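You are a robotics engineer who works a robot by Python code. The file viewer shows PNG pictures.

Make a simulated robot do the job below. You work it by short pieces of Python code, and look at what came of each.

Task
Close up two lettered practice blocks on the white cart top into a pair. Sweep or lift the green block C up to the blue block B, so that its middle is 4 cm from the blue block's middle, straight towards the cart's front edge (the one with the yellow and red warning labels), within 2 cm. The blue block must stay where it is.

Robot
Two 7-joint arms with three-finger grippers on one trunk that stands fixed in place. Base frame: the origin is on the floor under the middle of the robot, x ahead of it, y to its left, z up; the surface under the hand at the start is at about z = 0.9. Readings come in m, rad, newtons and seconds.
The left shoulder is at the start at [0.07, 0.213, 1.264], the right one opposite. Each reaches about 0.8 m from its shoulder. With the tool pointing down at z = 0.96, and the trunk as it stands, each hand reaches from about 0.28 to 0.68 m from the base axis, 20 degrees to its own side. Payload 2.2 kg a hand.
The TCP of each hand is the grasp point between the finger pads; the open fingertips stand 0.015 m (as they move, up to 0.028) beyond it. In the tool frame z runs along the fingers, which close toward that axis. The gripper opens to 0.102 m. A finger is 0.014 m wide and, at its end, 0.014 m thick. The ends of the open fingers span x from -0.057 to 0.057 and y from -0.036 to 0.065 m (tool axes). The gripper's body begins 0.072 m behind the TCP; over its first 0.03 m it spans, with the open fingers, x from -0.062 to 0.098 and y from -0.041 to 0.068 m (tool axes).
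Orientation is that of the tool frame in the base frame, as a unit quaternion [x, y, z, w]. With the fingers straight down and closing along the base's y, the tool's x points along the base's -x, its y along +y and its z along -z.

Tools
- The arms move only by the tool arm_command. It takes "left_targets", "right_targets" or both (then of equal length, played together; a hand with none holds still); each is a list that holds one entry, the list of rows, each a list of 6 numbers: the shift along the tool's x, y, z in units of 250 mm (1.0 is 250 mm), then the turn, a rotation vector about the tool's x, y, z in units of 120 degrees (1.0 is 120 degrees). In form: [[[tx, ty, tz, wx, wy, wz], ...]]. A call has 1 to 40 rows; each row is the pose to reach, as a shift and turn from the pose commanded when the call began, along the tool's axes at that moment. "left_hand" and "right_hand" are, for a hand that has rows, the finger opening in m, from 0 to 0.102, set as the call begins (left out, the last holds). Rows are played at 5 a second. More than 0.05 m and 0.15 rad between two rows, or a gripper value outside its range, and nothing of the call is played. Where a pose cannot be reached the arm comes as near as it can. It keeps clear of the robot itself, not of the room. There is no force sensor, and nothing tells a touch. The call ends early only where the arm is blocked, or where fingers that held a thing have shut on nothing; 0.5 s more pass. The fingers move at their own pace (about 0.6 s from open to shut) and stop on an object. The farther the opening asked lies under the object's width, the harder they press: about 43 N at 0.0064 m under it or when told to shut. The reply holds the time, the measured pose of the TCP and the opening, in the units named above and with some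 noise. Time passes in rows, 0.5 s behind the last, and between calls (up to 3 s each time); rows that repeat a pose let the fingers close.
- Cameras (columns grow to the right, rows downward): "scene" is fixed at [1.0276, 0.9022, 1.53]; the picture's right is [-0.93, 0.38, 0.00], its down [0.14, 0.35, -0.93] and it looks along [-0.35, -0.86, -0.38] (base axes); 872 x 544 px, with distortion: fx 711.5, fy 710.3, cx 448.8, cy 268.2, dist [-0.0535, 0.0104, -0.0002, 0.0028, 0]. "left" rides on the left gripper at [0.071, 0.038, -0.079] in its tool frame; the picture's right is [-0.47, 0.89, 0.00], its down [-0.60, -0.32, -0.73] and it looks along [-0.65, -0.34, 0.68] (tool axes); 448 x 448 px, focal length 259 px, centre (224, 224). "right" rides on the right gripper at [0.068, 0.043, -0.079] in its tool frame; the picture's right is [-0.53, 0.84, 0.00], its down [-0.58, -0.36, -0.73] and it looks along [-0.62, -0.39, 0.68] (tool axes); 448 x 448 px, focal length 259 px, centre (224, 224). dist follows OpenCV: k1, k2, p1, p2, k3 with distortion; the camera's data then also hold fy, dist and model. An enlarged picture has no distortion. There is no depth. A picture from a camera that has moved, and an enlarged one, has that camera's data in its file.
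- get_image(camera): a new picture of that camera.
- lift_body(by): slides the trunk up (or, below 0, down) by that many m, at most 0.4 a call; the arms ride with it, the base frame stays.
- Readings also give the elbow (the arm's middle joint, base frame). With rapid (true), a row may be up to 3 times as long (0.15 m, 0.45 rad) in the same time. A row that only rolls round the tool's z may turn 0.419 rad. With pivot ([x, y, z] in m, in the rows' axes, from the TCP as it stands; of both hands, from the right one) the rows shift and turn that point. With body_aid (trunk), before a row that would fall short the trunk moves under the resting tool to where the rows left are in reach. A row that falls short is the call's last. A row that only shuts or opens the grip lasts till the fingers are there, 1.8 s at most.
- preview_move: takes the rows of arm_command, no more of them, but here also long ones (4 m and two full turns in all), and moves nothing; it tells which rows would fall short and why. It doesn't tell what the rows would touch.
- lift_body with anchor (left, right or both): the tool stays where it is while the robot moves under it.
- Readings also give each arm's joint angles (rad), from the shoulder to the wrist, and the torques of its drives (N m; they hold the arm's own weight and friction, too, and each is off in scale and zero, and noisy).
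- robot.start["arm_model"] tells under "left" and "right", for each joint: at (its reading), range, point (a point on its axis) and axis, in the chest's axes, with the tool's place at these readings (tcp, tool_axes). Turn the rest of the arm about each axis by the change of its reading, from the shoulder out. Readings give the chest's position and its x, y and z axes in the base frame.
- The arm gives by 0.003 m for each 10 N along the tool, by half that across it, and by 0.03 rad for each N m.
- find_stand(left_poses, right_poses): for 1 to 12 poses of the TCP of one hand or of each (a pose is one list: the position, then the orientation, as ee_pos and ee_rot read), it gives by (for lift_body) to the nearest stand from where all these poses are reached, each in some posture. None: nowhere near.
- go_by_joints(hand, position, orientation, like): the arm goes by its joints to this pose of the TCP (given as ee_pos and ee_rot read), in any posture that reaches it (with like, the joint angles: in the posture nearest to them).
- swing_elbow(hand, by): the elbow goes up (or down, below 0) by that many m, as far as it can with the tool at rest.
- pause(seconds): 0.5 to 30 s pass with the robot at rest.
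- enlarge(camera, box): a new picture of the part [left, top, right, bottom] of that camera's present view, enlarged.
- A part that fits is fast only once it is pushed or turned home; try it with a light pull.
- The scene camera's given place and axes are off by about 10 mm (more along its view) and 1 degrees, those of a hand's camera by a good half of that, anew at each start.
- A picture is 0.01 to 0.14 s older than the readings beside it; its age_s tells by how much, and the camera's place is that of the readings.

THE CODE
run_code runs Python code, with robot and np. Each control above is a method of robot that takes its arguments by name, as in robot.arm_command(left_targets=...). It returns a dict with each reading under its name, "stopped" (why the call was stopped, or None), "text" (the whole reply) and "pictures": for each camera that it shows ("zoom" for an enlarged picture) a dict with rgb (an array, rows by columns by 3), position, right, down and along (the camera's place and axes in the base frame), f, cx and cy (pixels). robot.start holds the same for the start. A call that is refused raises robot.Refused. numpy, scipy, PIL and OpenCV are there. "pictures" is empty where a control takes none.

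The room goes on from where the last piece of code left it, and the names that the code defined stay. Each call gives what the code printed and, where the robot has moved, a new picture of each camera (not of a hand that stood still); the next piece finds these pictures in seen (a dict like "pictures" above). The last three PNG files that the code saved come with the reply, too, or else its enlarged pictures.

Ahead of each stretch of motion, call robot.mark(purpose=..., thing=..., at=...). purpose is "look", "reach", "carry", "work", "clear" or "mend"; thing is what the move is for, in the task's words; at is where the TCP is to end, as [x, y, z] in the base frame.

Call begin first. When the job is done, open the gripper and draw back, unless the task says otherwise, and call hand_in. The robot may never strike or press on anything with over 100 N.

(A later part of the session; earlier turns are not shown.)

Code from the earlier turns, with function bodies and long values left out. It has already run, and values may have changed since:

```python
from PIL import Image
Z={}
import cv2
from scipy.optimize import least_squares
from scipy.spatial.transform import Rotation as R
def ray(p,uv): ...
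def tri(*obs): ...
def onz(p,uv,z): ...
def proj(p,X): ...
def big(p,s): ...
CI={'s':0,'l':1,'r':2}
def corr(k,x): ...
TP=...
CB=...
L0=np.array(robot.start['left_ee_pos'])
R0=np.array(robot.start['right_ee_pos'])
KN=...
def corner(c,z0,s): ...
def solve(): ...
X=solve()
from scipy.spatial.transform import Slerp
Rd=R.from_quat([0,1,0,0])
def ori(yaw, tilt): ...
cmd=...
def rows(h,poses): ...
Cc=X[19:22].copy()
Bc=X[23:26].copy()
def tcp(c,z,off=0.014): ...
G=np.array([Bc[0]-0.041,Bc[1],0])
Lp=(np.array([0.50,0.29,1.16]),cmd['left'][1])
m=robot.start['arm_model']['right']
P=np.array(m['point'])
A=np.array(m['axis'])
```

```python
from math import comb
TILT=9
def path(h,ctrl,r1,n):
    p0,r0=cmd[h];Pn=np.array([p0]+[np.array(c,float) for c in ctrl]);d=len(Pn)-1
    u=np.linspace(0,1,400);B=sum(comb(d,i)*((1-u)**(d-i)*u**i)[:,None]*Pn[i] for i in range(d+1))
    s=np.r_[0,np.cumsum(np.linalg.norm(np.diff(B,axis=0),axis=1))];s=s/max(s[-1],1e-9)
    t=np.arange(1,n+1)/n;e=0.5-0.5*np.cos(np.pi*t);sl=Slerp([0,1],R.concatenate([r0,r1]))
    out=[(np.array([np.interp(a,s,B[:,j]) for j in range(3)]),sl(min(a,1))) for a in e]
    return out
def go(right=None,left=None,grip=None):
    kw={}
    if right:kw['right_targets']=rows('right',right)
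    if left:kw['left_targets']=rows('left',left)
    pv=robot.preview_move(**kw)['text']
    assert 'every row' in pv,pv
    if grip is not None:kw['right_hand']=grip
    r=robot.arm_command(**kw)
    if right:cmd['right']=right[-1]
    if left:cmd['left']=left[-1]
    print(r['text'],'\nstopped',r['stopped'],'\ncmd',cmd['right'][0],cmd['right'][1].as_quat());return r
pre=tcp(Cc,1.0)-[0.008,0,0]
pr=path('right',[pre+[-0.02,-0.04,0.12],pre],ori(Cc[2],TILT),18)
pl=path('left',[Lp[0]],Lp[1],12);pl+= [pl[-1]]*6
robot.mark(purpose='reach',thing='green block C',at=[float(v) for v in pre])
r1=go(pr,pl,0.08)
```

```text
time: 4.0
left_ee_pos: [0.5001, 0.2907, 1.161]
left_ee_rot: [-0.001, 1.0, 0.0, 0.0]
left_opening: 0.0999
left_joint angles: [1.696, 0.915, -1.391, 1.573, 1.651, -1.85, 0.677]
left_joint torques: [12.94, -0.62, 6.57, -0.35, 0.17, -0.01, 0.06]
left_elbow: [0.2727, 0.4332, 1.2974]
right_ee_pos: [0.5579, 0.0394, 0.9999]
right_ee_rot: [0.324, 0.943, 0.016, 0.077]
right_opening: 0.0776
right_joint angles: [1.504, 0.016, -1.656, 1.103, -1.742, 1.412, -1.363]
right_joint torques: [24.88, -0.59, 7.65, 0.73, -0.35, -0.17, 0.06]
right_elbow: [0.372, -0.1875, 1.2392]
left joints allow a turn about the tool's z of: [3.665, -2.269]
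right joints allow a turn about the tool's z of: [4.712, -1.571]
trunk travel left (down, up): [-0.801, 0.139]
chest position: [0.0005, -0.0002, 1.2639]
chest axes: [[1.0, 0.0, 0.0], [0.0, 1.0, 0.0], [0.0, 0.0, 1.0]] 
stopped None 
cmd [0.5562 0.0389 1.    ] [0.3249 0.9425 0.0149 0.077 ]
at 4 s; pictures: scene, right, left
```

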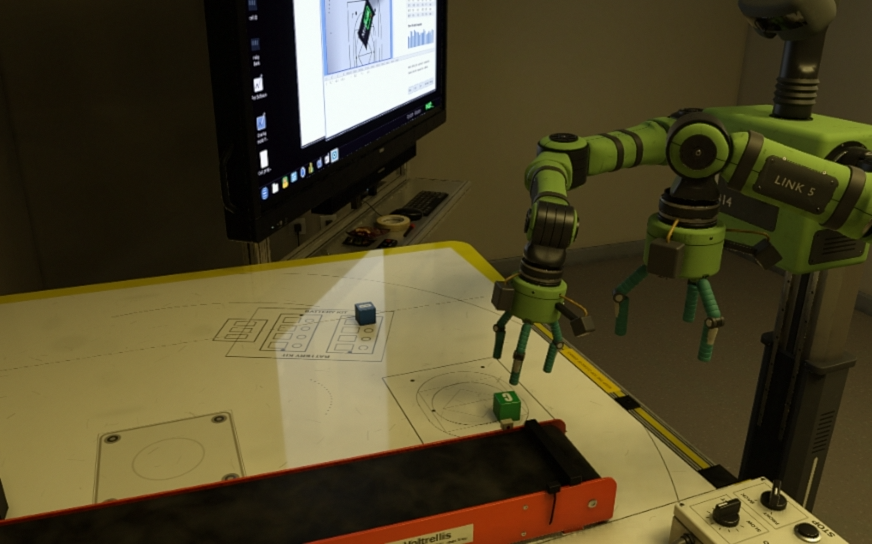

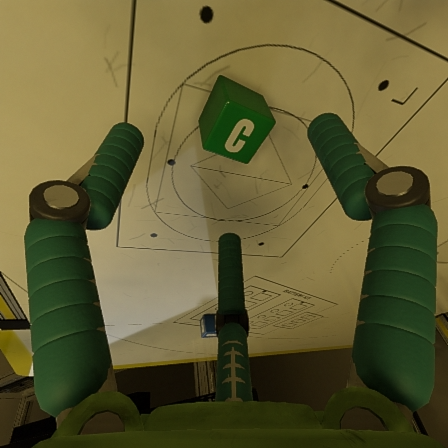

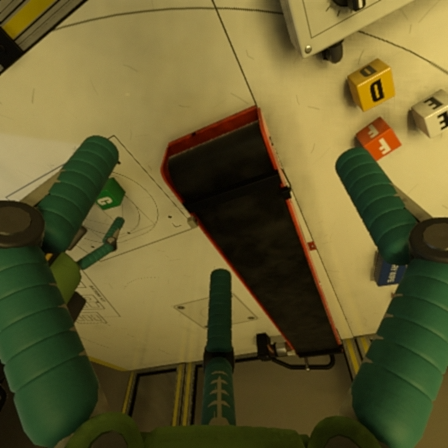

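```python
Z['rC1']=robot.enlarge(camera='right',box=[180,62,296,178])['pictures']['zoom']
p=robot.get_image(camera='right')['pictures']['right'];Z['r31']=big(p,3)
im=Image.fromarray(p['rgb']).resize((1344,1344),Image.BICUBIC);im.save('r31.png')
import itertools
def draw(k,cubes,s=2):
    im=cv2.resize(Z[k]['rgb'],None,fx=s,fy=s,interpolation=cv2.INTER_CUBIC);c=corr(k,X)
    for cb in cubes:
        for sg in itertools.product((-1,1),repeat=3):
            uv=proj(c,corner(cb,X[18],sg));print(sg,uv.round(0));cv2.circle(im,tuple(int(v*s) for v in uv),3,(255,0,0),-1)
    return im
a=draw('rC1',[X[19:23]])
b=cv2.resize(robot.enlarge(camera='left',box=[340,210,440,310])['pictures']['zoom']['rgb'],None,fx=2,fy=2)
Image.fromarray(np.hstack([a,b])).save('a.png')
Z['sH1']=robot.enlarge(camera='scene',box=[440,300,640,440])['pictures']['zoom']
Image.fromarray(Z['sH1']['rgb']).save('sH1.png')
```

```text
(-1, -1, -1) [ 67. 218.]
(-1, -1, 1) [ 84. 327.]
(-1, 1, -1) [149.  38.]
(-1, 1, 1) [180. 138.]
(1, -1, -1) [223. 280.]
(1, -1, 1) [257. 387.]
(1, 1, -1) [317. 123.]
(1, 1, 1) [368. 224.]
at 4 s; pictures: r31.png, a.png, sH1.png
```

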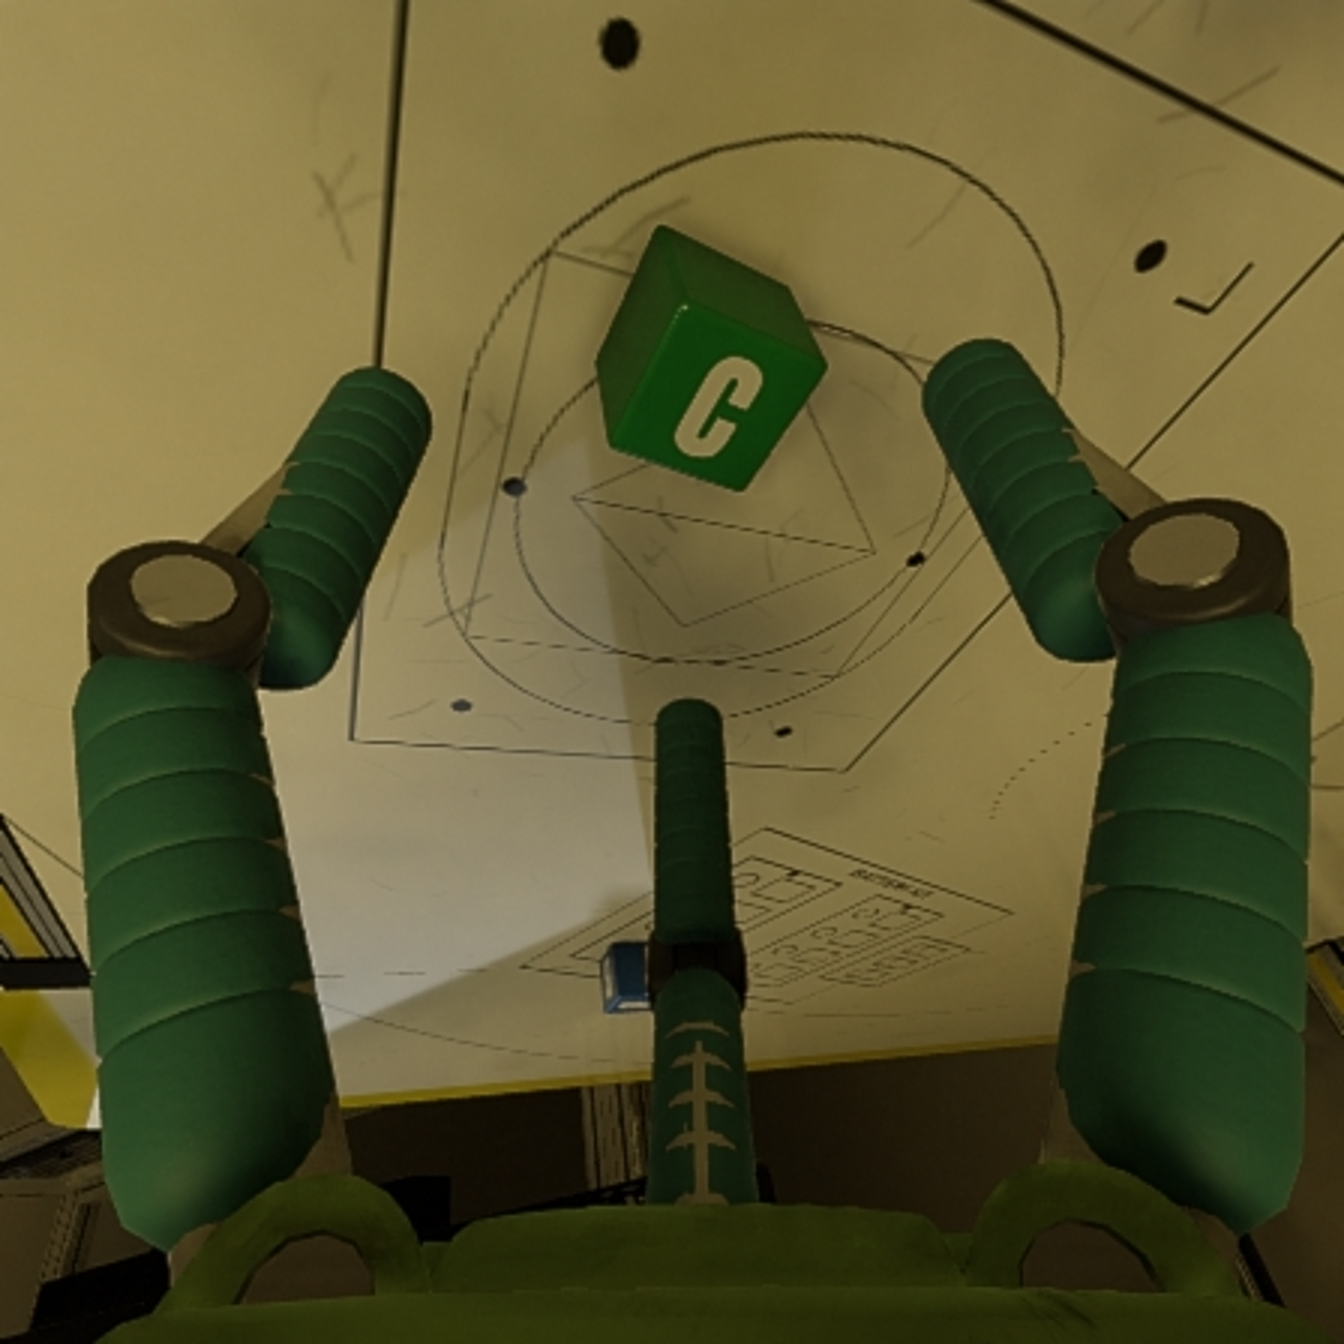

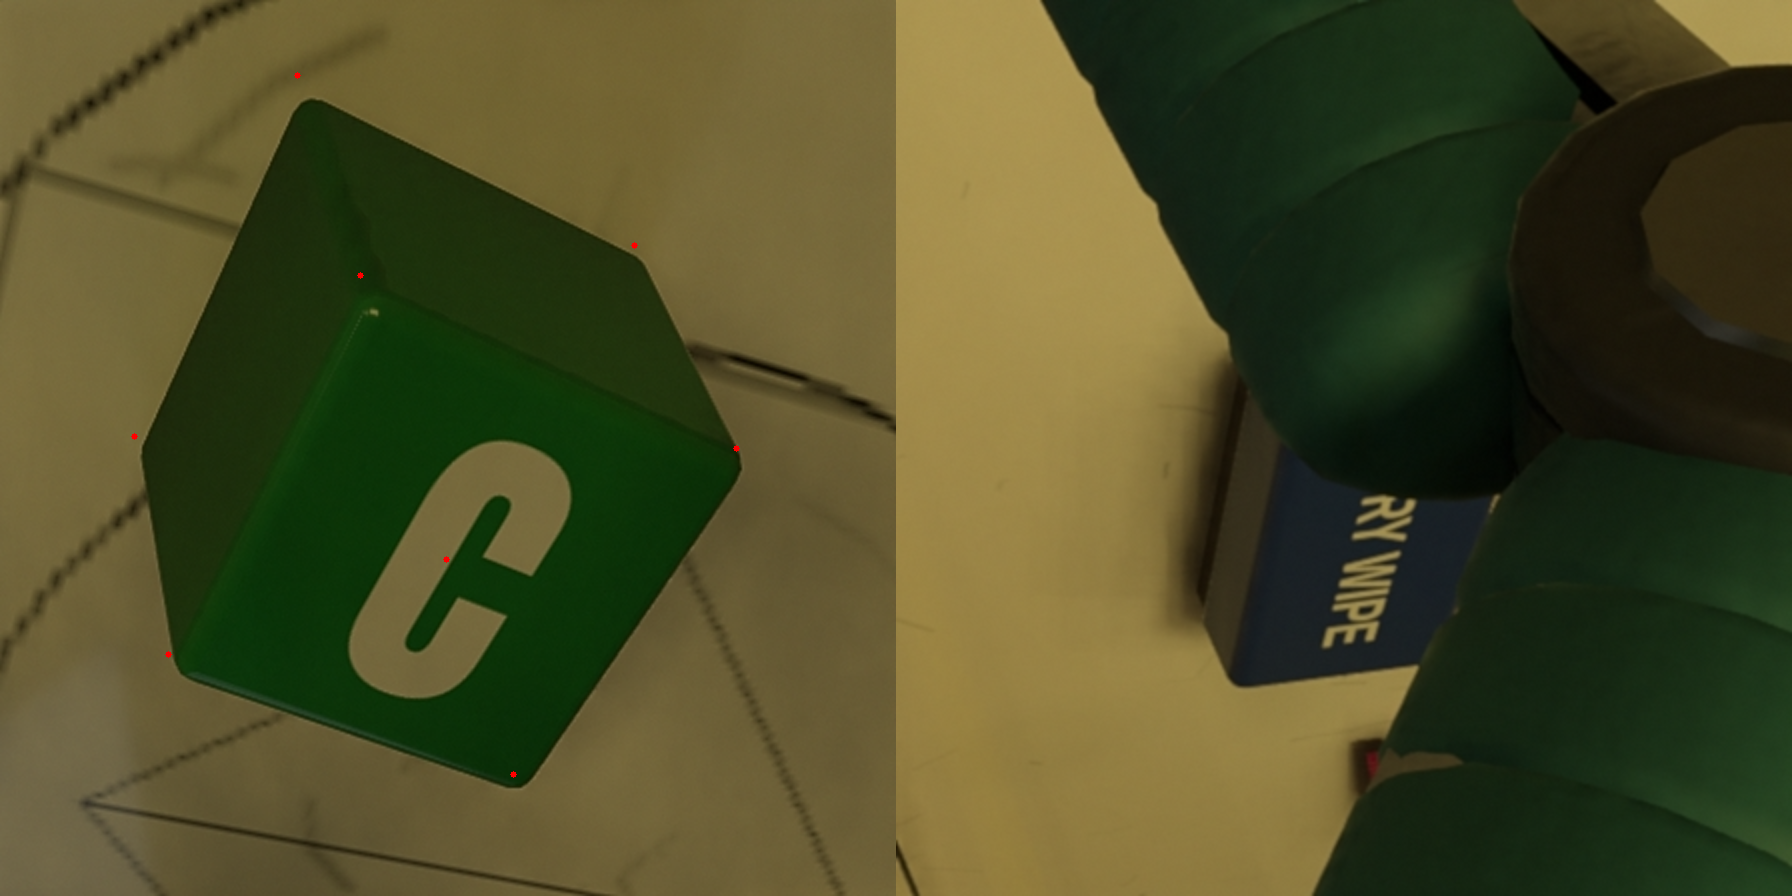

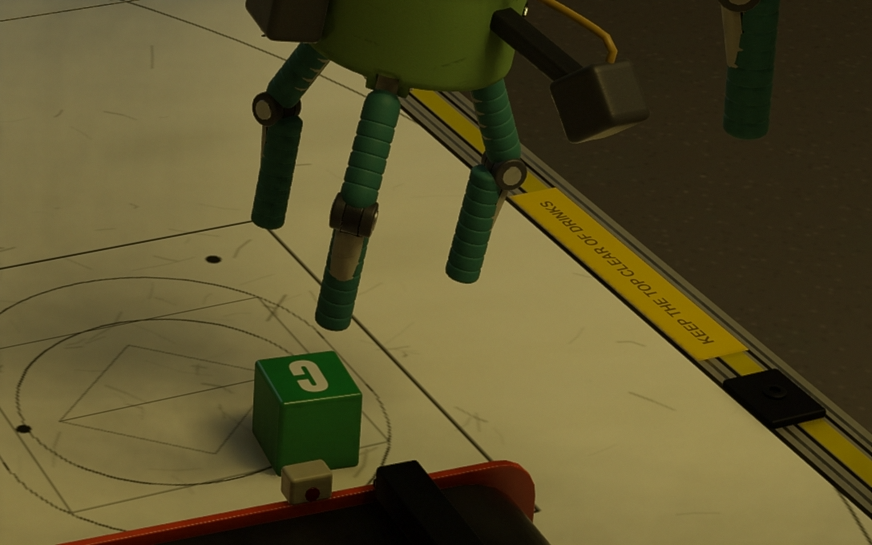

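```python
CB['C']+=[('rC1',(70,227),(-1,-1,-1)),('rC1',(90,337),(-1,-1,1)),('rC1',(154,48),(-1,1,-1)),('rC1',(185,150),(-1,1,1)),('rC1',(260,395),(1,-1,1)),('rC1',(321,130),(1,1,-1)),('rC1',(372,232),(1,1,1))]
for i,uv in [(0,(352,740)),(1,(845,771)),(2,(783,731)),(3,(915,559)),(4,(876,552)),(5,(549,252)),(6,(767,828)),(7,(1013,912)),(9,(519,967)),(10,(793,873))]:TP[i].append(('r31',uv))
TP+=[[('r31',(620,43)),('l3',(656,200))],[('r31',(1151,256)),('l3',(786,474))],[('r31',(514,487)),('l3',(446,324))],[('r31',(461,706)),('sQ',(491,160))]]
X=solve()
Cc=X[19:22].copy();Bc=X[23:26].copy();ZT=X[18]
p=np.array(r1['right_ee_pos']);r=R.from_quat(r1['right_ee_rot']);rc=0.0776/2+0.007
for e in (0.02,0.024,0.028):
    print(e,[proj(corr('sH1',X),p+r.apply([rc*np.cos(a),rc*np.sin(a),e])).round(0) for a in np.radians([90,210,330])])
print('seen (333,322) (268,222) (462,276)')
```

```text
rms 0.41899318872821306 1.6481866960523786
[[-0.0092  0.0015  0.024   0.015   0.0045 -0.012 ]
 [-0.0009 -0.0048 -0.0016  0.0033 -0.0059 -0.0077]
 [ 0.      0.0015  0.0007 -0.0148  0.0001  0.0079]]
[ 0.9006  0.578   0.0366 -0.1379  0.0335  0.6885 -0.3693 -0.0115  0.0339]
[0.0015 0.0015 0.0017 0.0066 0.0002 0.001  0.0017 0.0189 0.0004]
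0.02 [array([334., 320.]), array([269., 222.]), array([460., 274.])]
0.024 [array([332., 329.]), array([267., 231.]), array([458., 283.])]
0.028 [array([330., 338.]), array([265., 240.]), array([456., 292.])]
seen (333,322) (268,222) (462,276)
at 4 s; pictures: none, as the robot has not moved
```

```python
ZG=0.938
g=tcp(Cc,ZG,0.013)-[0.001,0,0]
robot.mark(purpose='reach',thing='green block C',at=[float(v) for v in g])
r2=go(path('right',[g],ori(Cc[2],TILT),6))
r3=go([cmd['right']],grip=0.035)
```

```text
time: 5.7
left_ee_pos: [0.5001, 0.2908, 1.161]
left_ee_rot: [-0.001, 1.0, 0.0, 0.0]
left_opening: 0.0999
left_joint angles: [1.696, 0.915, -1.391, 1.573, 1.651, -1.85, 0.677]
left_joint torques: [13.45, -0.72, 6.58, -0.41, 0.1, 0.03, 0.07]
left_elbow: [0.2727, 0.4332, 1.2974]
right_ee_pos: [0.5658, 0.0384, 0.9379]
right_ee_rot: [0.324, 0.943, 0.016, 0.077]
right_opening: 0.0776
right_joint angles: [1.396, -0.035, -1.707, 0.969, -1.794, 1.304, -1.421]
right_joint torques: [25.42, -0.84, 6.85, 0.97, -0.34, -0.12, 0.07]
right_elbow: [0.3667, -0.175, 1.2082]
right joints allow a turn about the tool's z of: [4.538, -1.571]
trunk travel left (down, up): [-0.801, 0.139]
chest position: [0.0005, -0.0002, 1.2639]
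chest axes: [[1.0, 0.0, 0.0], [0.0, 1.0, 0.0], [0.0, 0.0, 1.0]] 
stopped None 
cmd [0.5641 0.0384 0.938 ] [0.3238 0.9429 0.015  0.077 ]
time: 6.4
left_ee_pos: [0.4999, 0.2908, 1.161]
left_ee_rot: [-0.001, 1.0, 0.0, 0.0]
left_opening: 0.0999
left_joint angles: [1.696, 0.915, -1.389, 1.573, 1.651, -1.85, 0.677]
left_joint torques: [13.26, -0.24, 6.77, -0.21, 0.11, 0.05, 0.06]
left_elbow: [0.2727, 0.4332, 1.2974]
right_ee_pos: [0.5655, 0.0383, 0.9381]
right_ee_rot: [0.325, 0.942, 0.015, 0.078]
right_opening: 0.0388
right_joint angles: [1.396, -0.033, -1.707, 0.97, -1.794, 1.304, -1.417]
right_joint torques: [25.36, -1.07, 6.84, 0.41, -0.27, -0.01, 0.0]
right_elbow: [0.3645, -0.1743, 1.2082]
right joints allow a turn about the tool's z of: [4.538, -1.571]
trunk travel left (down, up): [-0.801, 0.139]
chest position: [0.0003, -0.0002, 1.2639]
chest axes: [[1.0, 0.0, 0.0001], [0.0, 1.0, -0.0001], [-0.0001, 0.0001, 1.0]] 
stopped None 
cmd [0.5641 0.0384 0.938 ] [0.3238 0.9429 0.015  0.077 ]
at 6 s; pictures: scene, right
```

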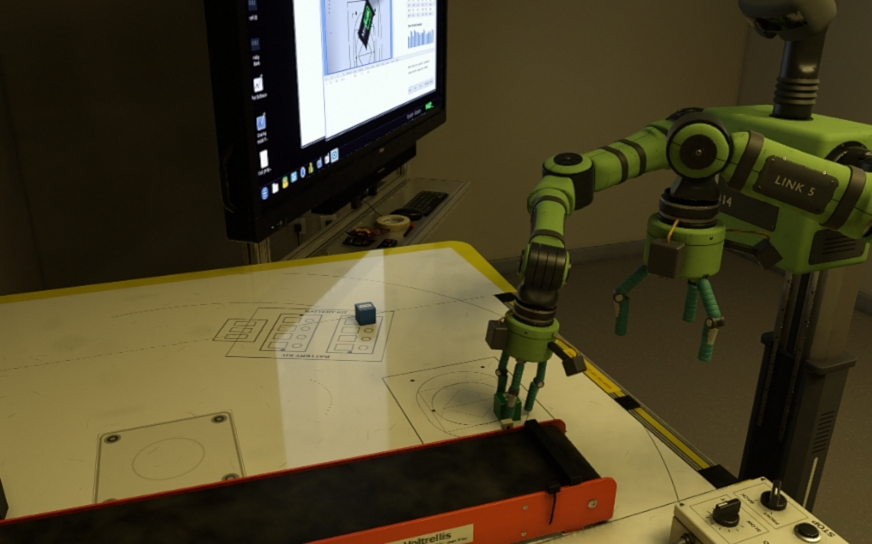

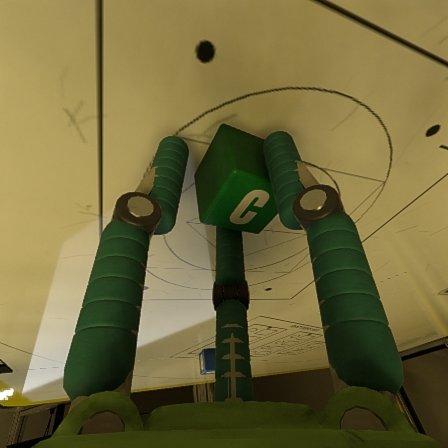

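```python
o=robot.enlarge(camera='right',box=[150,100,320,270]);Z['rC2']=o['pictures']['zoom'];print(o.get('right_opening'))
Image.fromarray(draw('rC2',[X[19:23]])).save('a.png')
Z['sC2']=robot.enlarge(camera='scene',box=[457,360,567,435])['pictures']['zoom']
Image.fromarray(draw('sC2',[X[19:23]],1)).save('b.png')
```

```text
None
(-1, -1, -1) [120. 204.]
(-1, -1, 1) [134. 327.]
(-1, 1, -1) [191.  70.]
(-1, 1, 1) [223. 193.]
(1, -1, -1) [252. 241.]
(1, -1, 1) [285. 357.]
(1, 1, -1) [337. 128.]
(1, 1, 1) [391. 246.]
(-1, -1, -1) [442. 353.]
(-1, -1, 1) [449. 221.]
(-1, 1, -1) [494. 437.]
(-1, 1, 1) [501. 302.]
(1, -1, -1) [297. 372.]
(1, -1, 1) [303. 240.]
(1, 1, -1) [345. 457.]
(1, 1, 1) [351. 321.]
at 6 s; pictures: a.png, b.png
```

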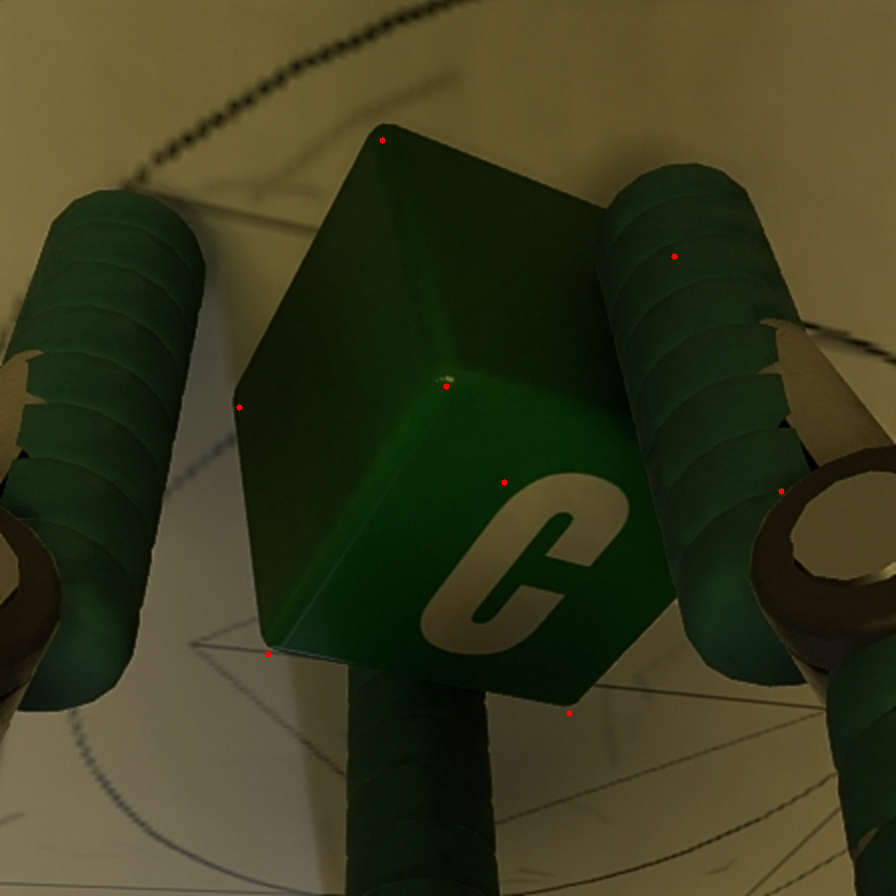

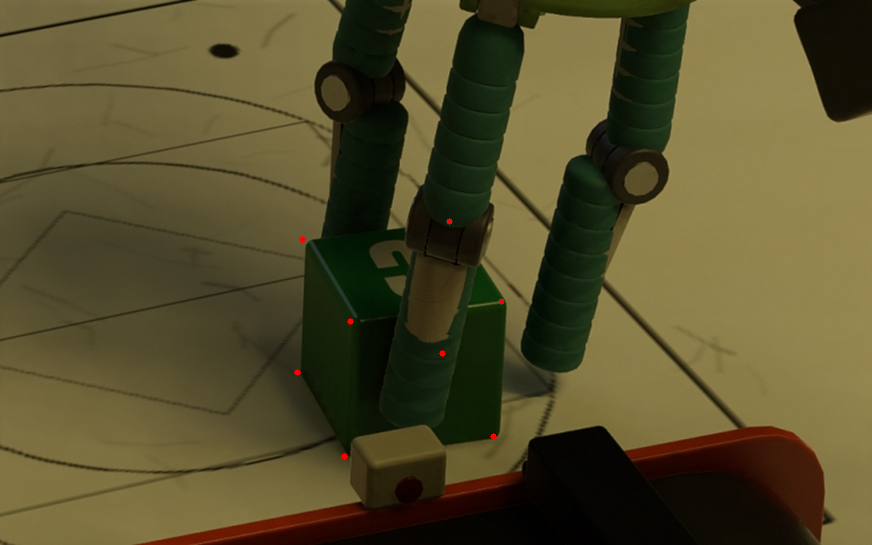

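```python
G=np.array([Bc[0]-0.0405,Bc[1],0])
fin=tcp(G,ZG,0.0135)
pp=fin+[-0.008,0,0.015]
robot.mark(purpose='carry',thing='green block C',at=[float(v) for v in pp])
r4=go(path('right',[g+[0,0,0.10],pp+[-0.035,0,0.07],pp],ori(0,TILT),20))
Z['rC3']=robot.enlarge(camera='right',box=[170,80,410,320])['pictures']['zoom']
Image.fromarray(draw('rC3',[X[23:27]])).save('a.png')
Z['sC3']=robot.enlarge(camera='scene',box=[325,265,445,340])['pictures']['zoom']
Image.fromarray(draw('sC3',[X[23:27]],1)).save('b.png')
```

```text
time: 10.8
left_ee_pos: [0.5003, 0.2908, 1.1609]
left_ee_rot: [-0.001, 1.0, 0.0, 0.0]
left_opening: 0.0999
left_joint angles: [1.696, 0.915, -1.389, 1.573, 1.651, -1.85, 0.677]
left_joint torques: [13.16, -0.91, 6.65, -0.41, 0.19, 0.0, 0.06]
left_elbow: [0.2727, 0.4332, 1.2974]
right_ee_pos: [0.6278, -0.3696, 0.9536]
right_ee_rot: [0.258, 0.963, 0.02, 0.078]
right_opening: 0.038
right_joint angles: [1.391, 0.679, -1.595, 0.822, -1.606, 1.216, -2.464]
right_joint torques: [25.54, 1.5, 6.5, 0.29, -0.14, -0.34, 0.07]
right_elbow: [0.3164, -0.3803, 1.2191]
right joints allow a turn about the tool's z of: [5.411, -0.524]
trunk travel left (down, up): [-0.801, 0.139]
chest position: [0.0007, -0.0003, 1.2639]
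chest axes: [[1.0, 0.0, -0.0002], [0.0, 1.0, 0.0], [0.0002, 0.0, 1.0]] 
stopped None 
cmd [ 0.6265 -0.3693  0.953 ] [0.258  0.9629 0.0203 0.0758]
(-1, -1, -1) [163. 191.]
(-1, -1, 1) [187. 264.]
(-1, 1, -1) [222. 117.]
(-1, 1, 1) [260. 189.]
(1, -1, -1) [233. 214.]
(1, -1, 1) [263. 282.]
(1, 1, -1) [296. 149.]
(1, 1, 1) [339. 218.]
(-1, -1, -1) [339. 375.]
(-1, -1, 1) [336. 264.]
(-1, 1, -1) [373. 425.]
(-1, 1, 1) [370. 312.]
(1, -1, -1) [221. 393.]
(1, -1, 1) [217. 281.]
(1, 1, -1) [253. 444.]
(1, 1, 1) [249. 330.]
at 11 s; pictures: scene, right, a.png, b.png
```

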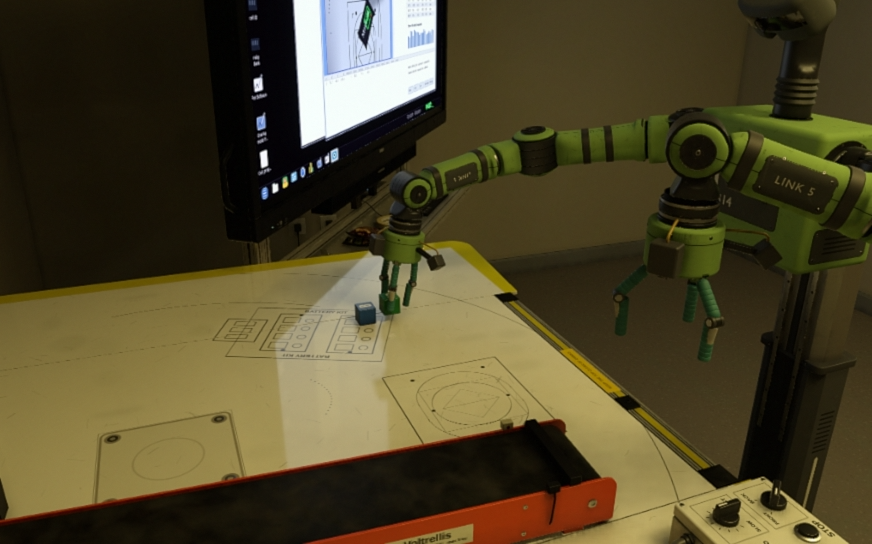

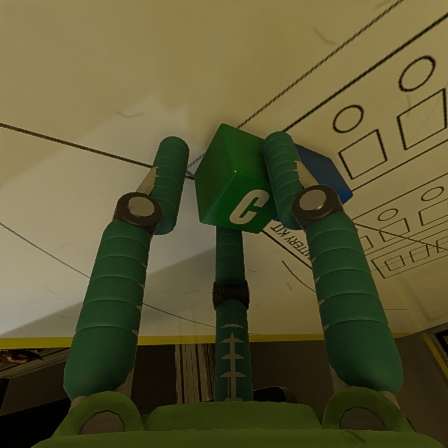

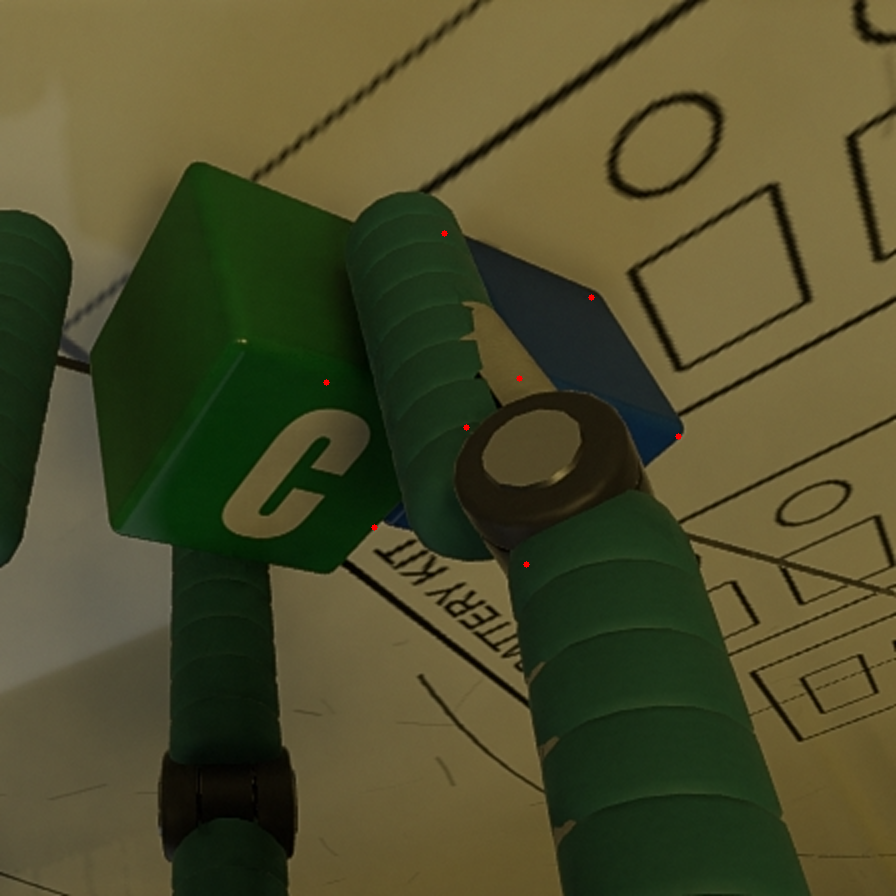

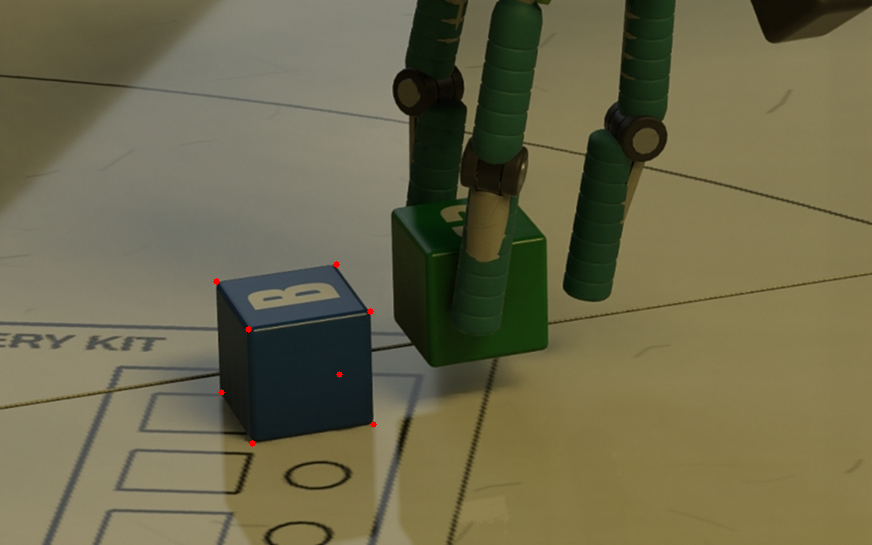

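```python
def fitcube(obs,x0,free_z=True):
    def f(v):
        z0=v[3] if free_z else ZT
        return np.r_[np.concatenate([(proj(corr(k,X),corner([v[0],v[1],v[2],0.0338],z0,s))-uv)/Z[k]['f']*np.linalg.norm(Z[k]['position']-[v[0],v[1],z0]) for k,uv,s in obs])*1000,1e-3*(v[3]-x0[3])]
    s=least_squares(f,x0);return s.x,np.abs(s.fun).max()
c,e=fitcube([('sC3',(391,210),(1,-1,1)),('sC3',(429,254),(1,1,1)),('sC3',(546,237),(-1,1,1)),('sC3',(549,348),(-1,1,-1)),('sC3',(432,367),(1,1,-1)),('sC3',(394,318),(1,-1,-1)),
('rC3',(98,80),(-1,1,-1)),('rC3',(45,177),(-1,-1,-1)),('rC3',(56,265),(-1,-1,1)),('rC3',(121,169),(-1,1,1)),('rC3',(167,288),(1,-1,1))],[0.64,-0.37,0,0.915])
print(c,e,Bc,c[:2]-Bc[:2],c[3]-ZT)
```

```text
[ 0.6391 -0.3654  0.0038  0.9167] 0.8004621314515225 [ 0.6885 -0.3693 -0.0115] [-0.0494  0.0038] 0.016139264117204455
at 11 s; pictures: none, as the robot has not moved
```

```python
fin=pp+[0.009,-0.003,-0.0155]
robot.mark(purpose='carry',thing='green block C',at=[float(v) for v in fin])
r5=go(path('right',[fin+[0,0,0.008],fin],ori(0,TILT),4))
assert r5['stopped'] is None and abs(r5['right_ee_pos'][2]-0.938)<0.002
up=fin+[-0.07,0,0.13]
robot.mark(purpose='clear',thing='green block C',at=[float(v) for v in up])
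r6=go([cmd['right']],grip=0.08)
assert r6['right_opening']>0.06
r7=go(path('right',[fin+[-0.008,0,0.08],up],ori(0,TILT),8))
```

```text
time: 12.0
left_ee_pos: [0.5, 0.2907, 1.161]
left_ee_rot: [-0.001, 1.0, 0.0, 0.0]
left_opening: 0.0999
left_joint angles: [1.696, 0.915, -1.389, 1.573, 1.651, -1.85, 0.677]
left_joint torques: [13.17, 0.25, 7.11, -0.36, 0.15, 0.01, 0.05]
left_elbow: [0.2727, 0.4332, 1.2974]
right_ee_pos: [0.6366, -0.3724, 0.9384]
right_ee_rot: [0.259, 0.963, 0.022, 0.078]
right_opening: 0.038
right_joint angles: [1.361, 0.606, -1.583, 0.668, -1.587, 1.194, -2.546]
right_joint torques: [25.36, 1.63, 5.79, -0.29, -0.03, -0.3, 0.0]
right_elbow: [0.3287, -0.3618, 1.21]
right joints allow a turn about the tool's z of: [5.585, -0.349]
trunk travel left (down, up): [-0.801, 0.139]
chest position: [0.0004, -0.0002, 1.2639]
chest axes: [[1.0, 0.0, 0.0], [0.0, 1.0, -0.0001], [0.0, 0.0001, 1.0]] 
stopped None 
cmd [ 0.6355 -0.3723  0.9375] [0.258  0.9629 0.0203 0.0758]
time: 12.8
left_ee_pos: [0.4998, 0.2908, 1.1611]
left_ee_rot: [-0.001, 1.0, 0.0, 0.0]
left_opening: 0.0999
left_joint angles: [1.696, 0.915, -1.389, 1.573, 1.651, -1.85, 0.677]
left_joint torques: [12.99, -0.03, 7.02, -0.3, 0.16, 0.02, 0.1]
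left_elbow: [0.2727, 0.4332, 1.2974]
right_ee_pos: [0.6361, -0.3721, 0.9377]
right_ee_rot: [0.259, 0.963, 0.022, 0.075]
right_opening: 0.0779
right_joint angles: [1.36, 0.597, -1.58, 0.651, -1.581, 1.199, -2.559]
right_joint torques: [27.04, 2.77, 5.3, 0.52, -0.11, -0.32, 0.05]
right_elbow: [0.3305, -0.3584, 1.2087]
right joints allow a turn about the tool's z of: [5.585, -0.349]
trunk travel left (down, up): [-0.801, 0.139]
chest position: [0.0004, -0.0003, 1.2639]
chest axes: [[1.0, 0.0, 0.0001], [0.0, 1.0, 0.0], [-0.0001, 0.0, 1.0]] 
stopped None 
cmd [ 0.6355 -0.3723  0.9375] [0.258  0.9629 0.0203 0.0758]
time: 14.9
left_ee_pos: [0.4998, 0.2907, 1.161]
left_ee_rot: [-0.001, 1.0, 0.0, 0.0]
left_opening: 0.0999
left_joint angles: [1.691, 0.916, -1.391, 1.576, 1.649, -1.845, 0.679]
left_joint torques: [13.64, 0.18, 6.55, -0.49, 0.15, -0.07, 0.09]
left_elbow: [0.2724, 0.4365, 1.2993]
right_ee_pos: [0.565, -0.3716, 1.0669]
right_ee_rot: [0.259, 0.963, 0.021, 0.076]
right_opening: 0.0779
right_joint angles: [1.609, 0.976, -1.592, 1.349, -1.609, 1.44, -2.239]
right_joint torques: [22.56, 0.08, 9.34, -0.25, -0.01, -0.1, -0.02]
right_elbow: [0.2606, -0.4473, 1.2684]
right joints allow a turn about the tool's z of: [5.236, -0.698]
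trunk travel left (down, up): [-0.801, 0.139]
chest position: [-0.0002, 0.0003, 1.2674]
chest axes: [[1.0, 0.0, 0.0001], [0.0, 1.0, 0.0], [-0.0001, 0.0, 1.0]] 
stopped None 
cmd [ 0.5655 -0.3723  1.0675] [0.258  0.9629 0.0203 0.0758]
at 15 s; pictures: scene, right
```

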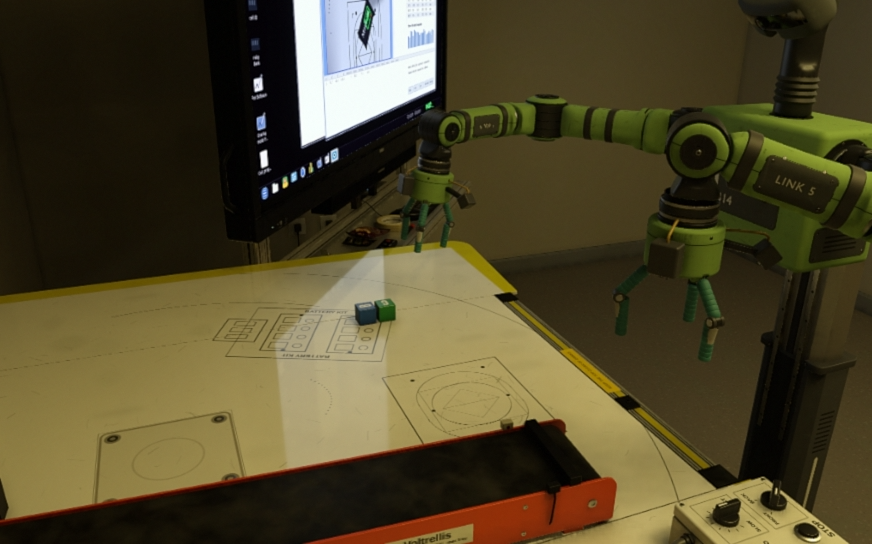

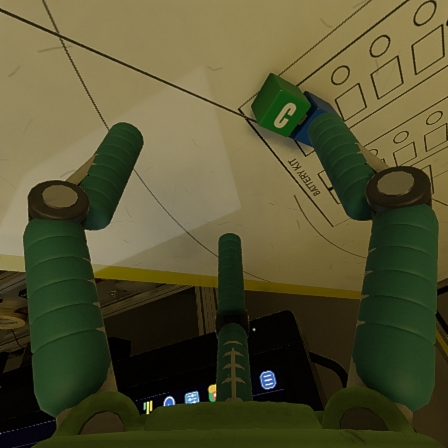

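```python
goal=[Bc[0]-0.04,Bc[1],0,0.0338]
Z['rC4']=robot.enlarge(camera='right',box=[235,55,345,165])['pictures']['zoom']
Z['sC4']=robot.enlarge(camera='scene',box=[330,283,420,340])['pictures']['zoom']
Image.fromarray(draw('rC4',[X[23:27],goal])).save('a.png')
Image.fromarray(draw('sC4',[X[23:27],goal],1)).save('b.png')
```

```text
(-1, -1, -1) [194. 267.]
(-1, -1, 1) [235. 343.]
(-1, 1, -1) [283. 143.]
(-1, 1, 1) [336. 216.]
(1, -1, -1) [290. 313.]
(1, -1, 1) [336. 389.]
(1, 1, -1) [382. 201.]
(1, 1, 1) [440. 274.]
(-1, -1, -1) [ 65. 207.]
(-1, -1, 1) [ 98. 284.]
(-1, 1, -1) [147.  68.]
(-1, 1, 1) [191. 140.]
(1, -1, -1) [176. 259.]
(1, -1, 1) [215. 335.]
(1, 1, -1) [262. 133.]
(1, 1, 1) [314. 205.]
(-1, -1, -1) [404. 322.]
(-1, -1, 1) [400. 176.]
(-1, 1, -1) [449. 387.]
(-1, 1, 1) [445. 239.]
(1, -1, -1) [249. 345.]
(1, -1, 1) [243. 198.]
(1, 1, -1) [290. 412.]
(1, 1, 1) [285. 262.]
(-1, -1, -1) [582. 293.]
(-1, -1, 1) [579. 149.]
(-1, 1, -1) [632. 357.]
(-1, 1, 1) [629. 211.]
(1, -1, -1) [431. 317.]
(1, -1, 1) [427. 172.]
(1, 1, -1) [478. 382.]
(1, 1, 1) [474. 235.]
at 15 s; pictures: a.png, b.png
```

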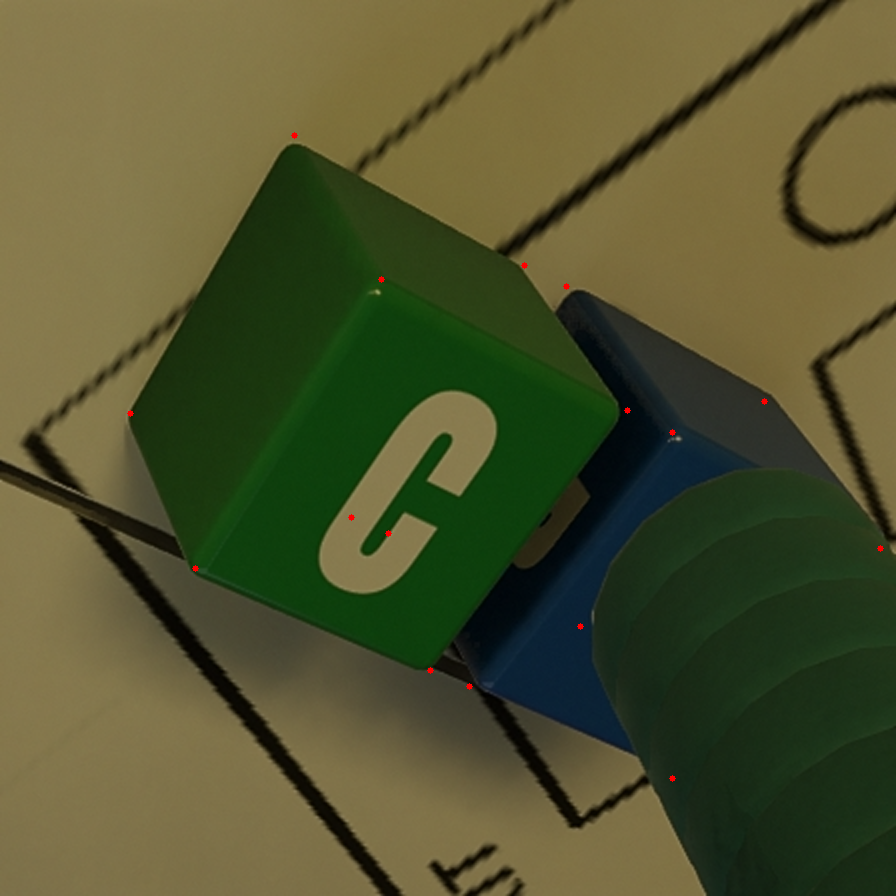

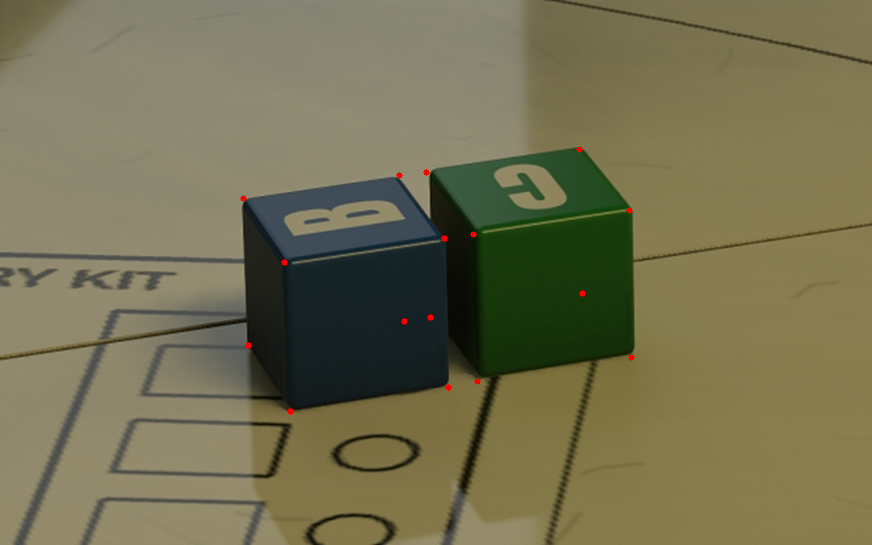

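Request:
hand_in()

```text
Handed in.
```

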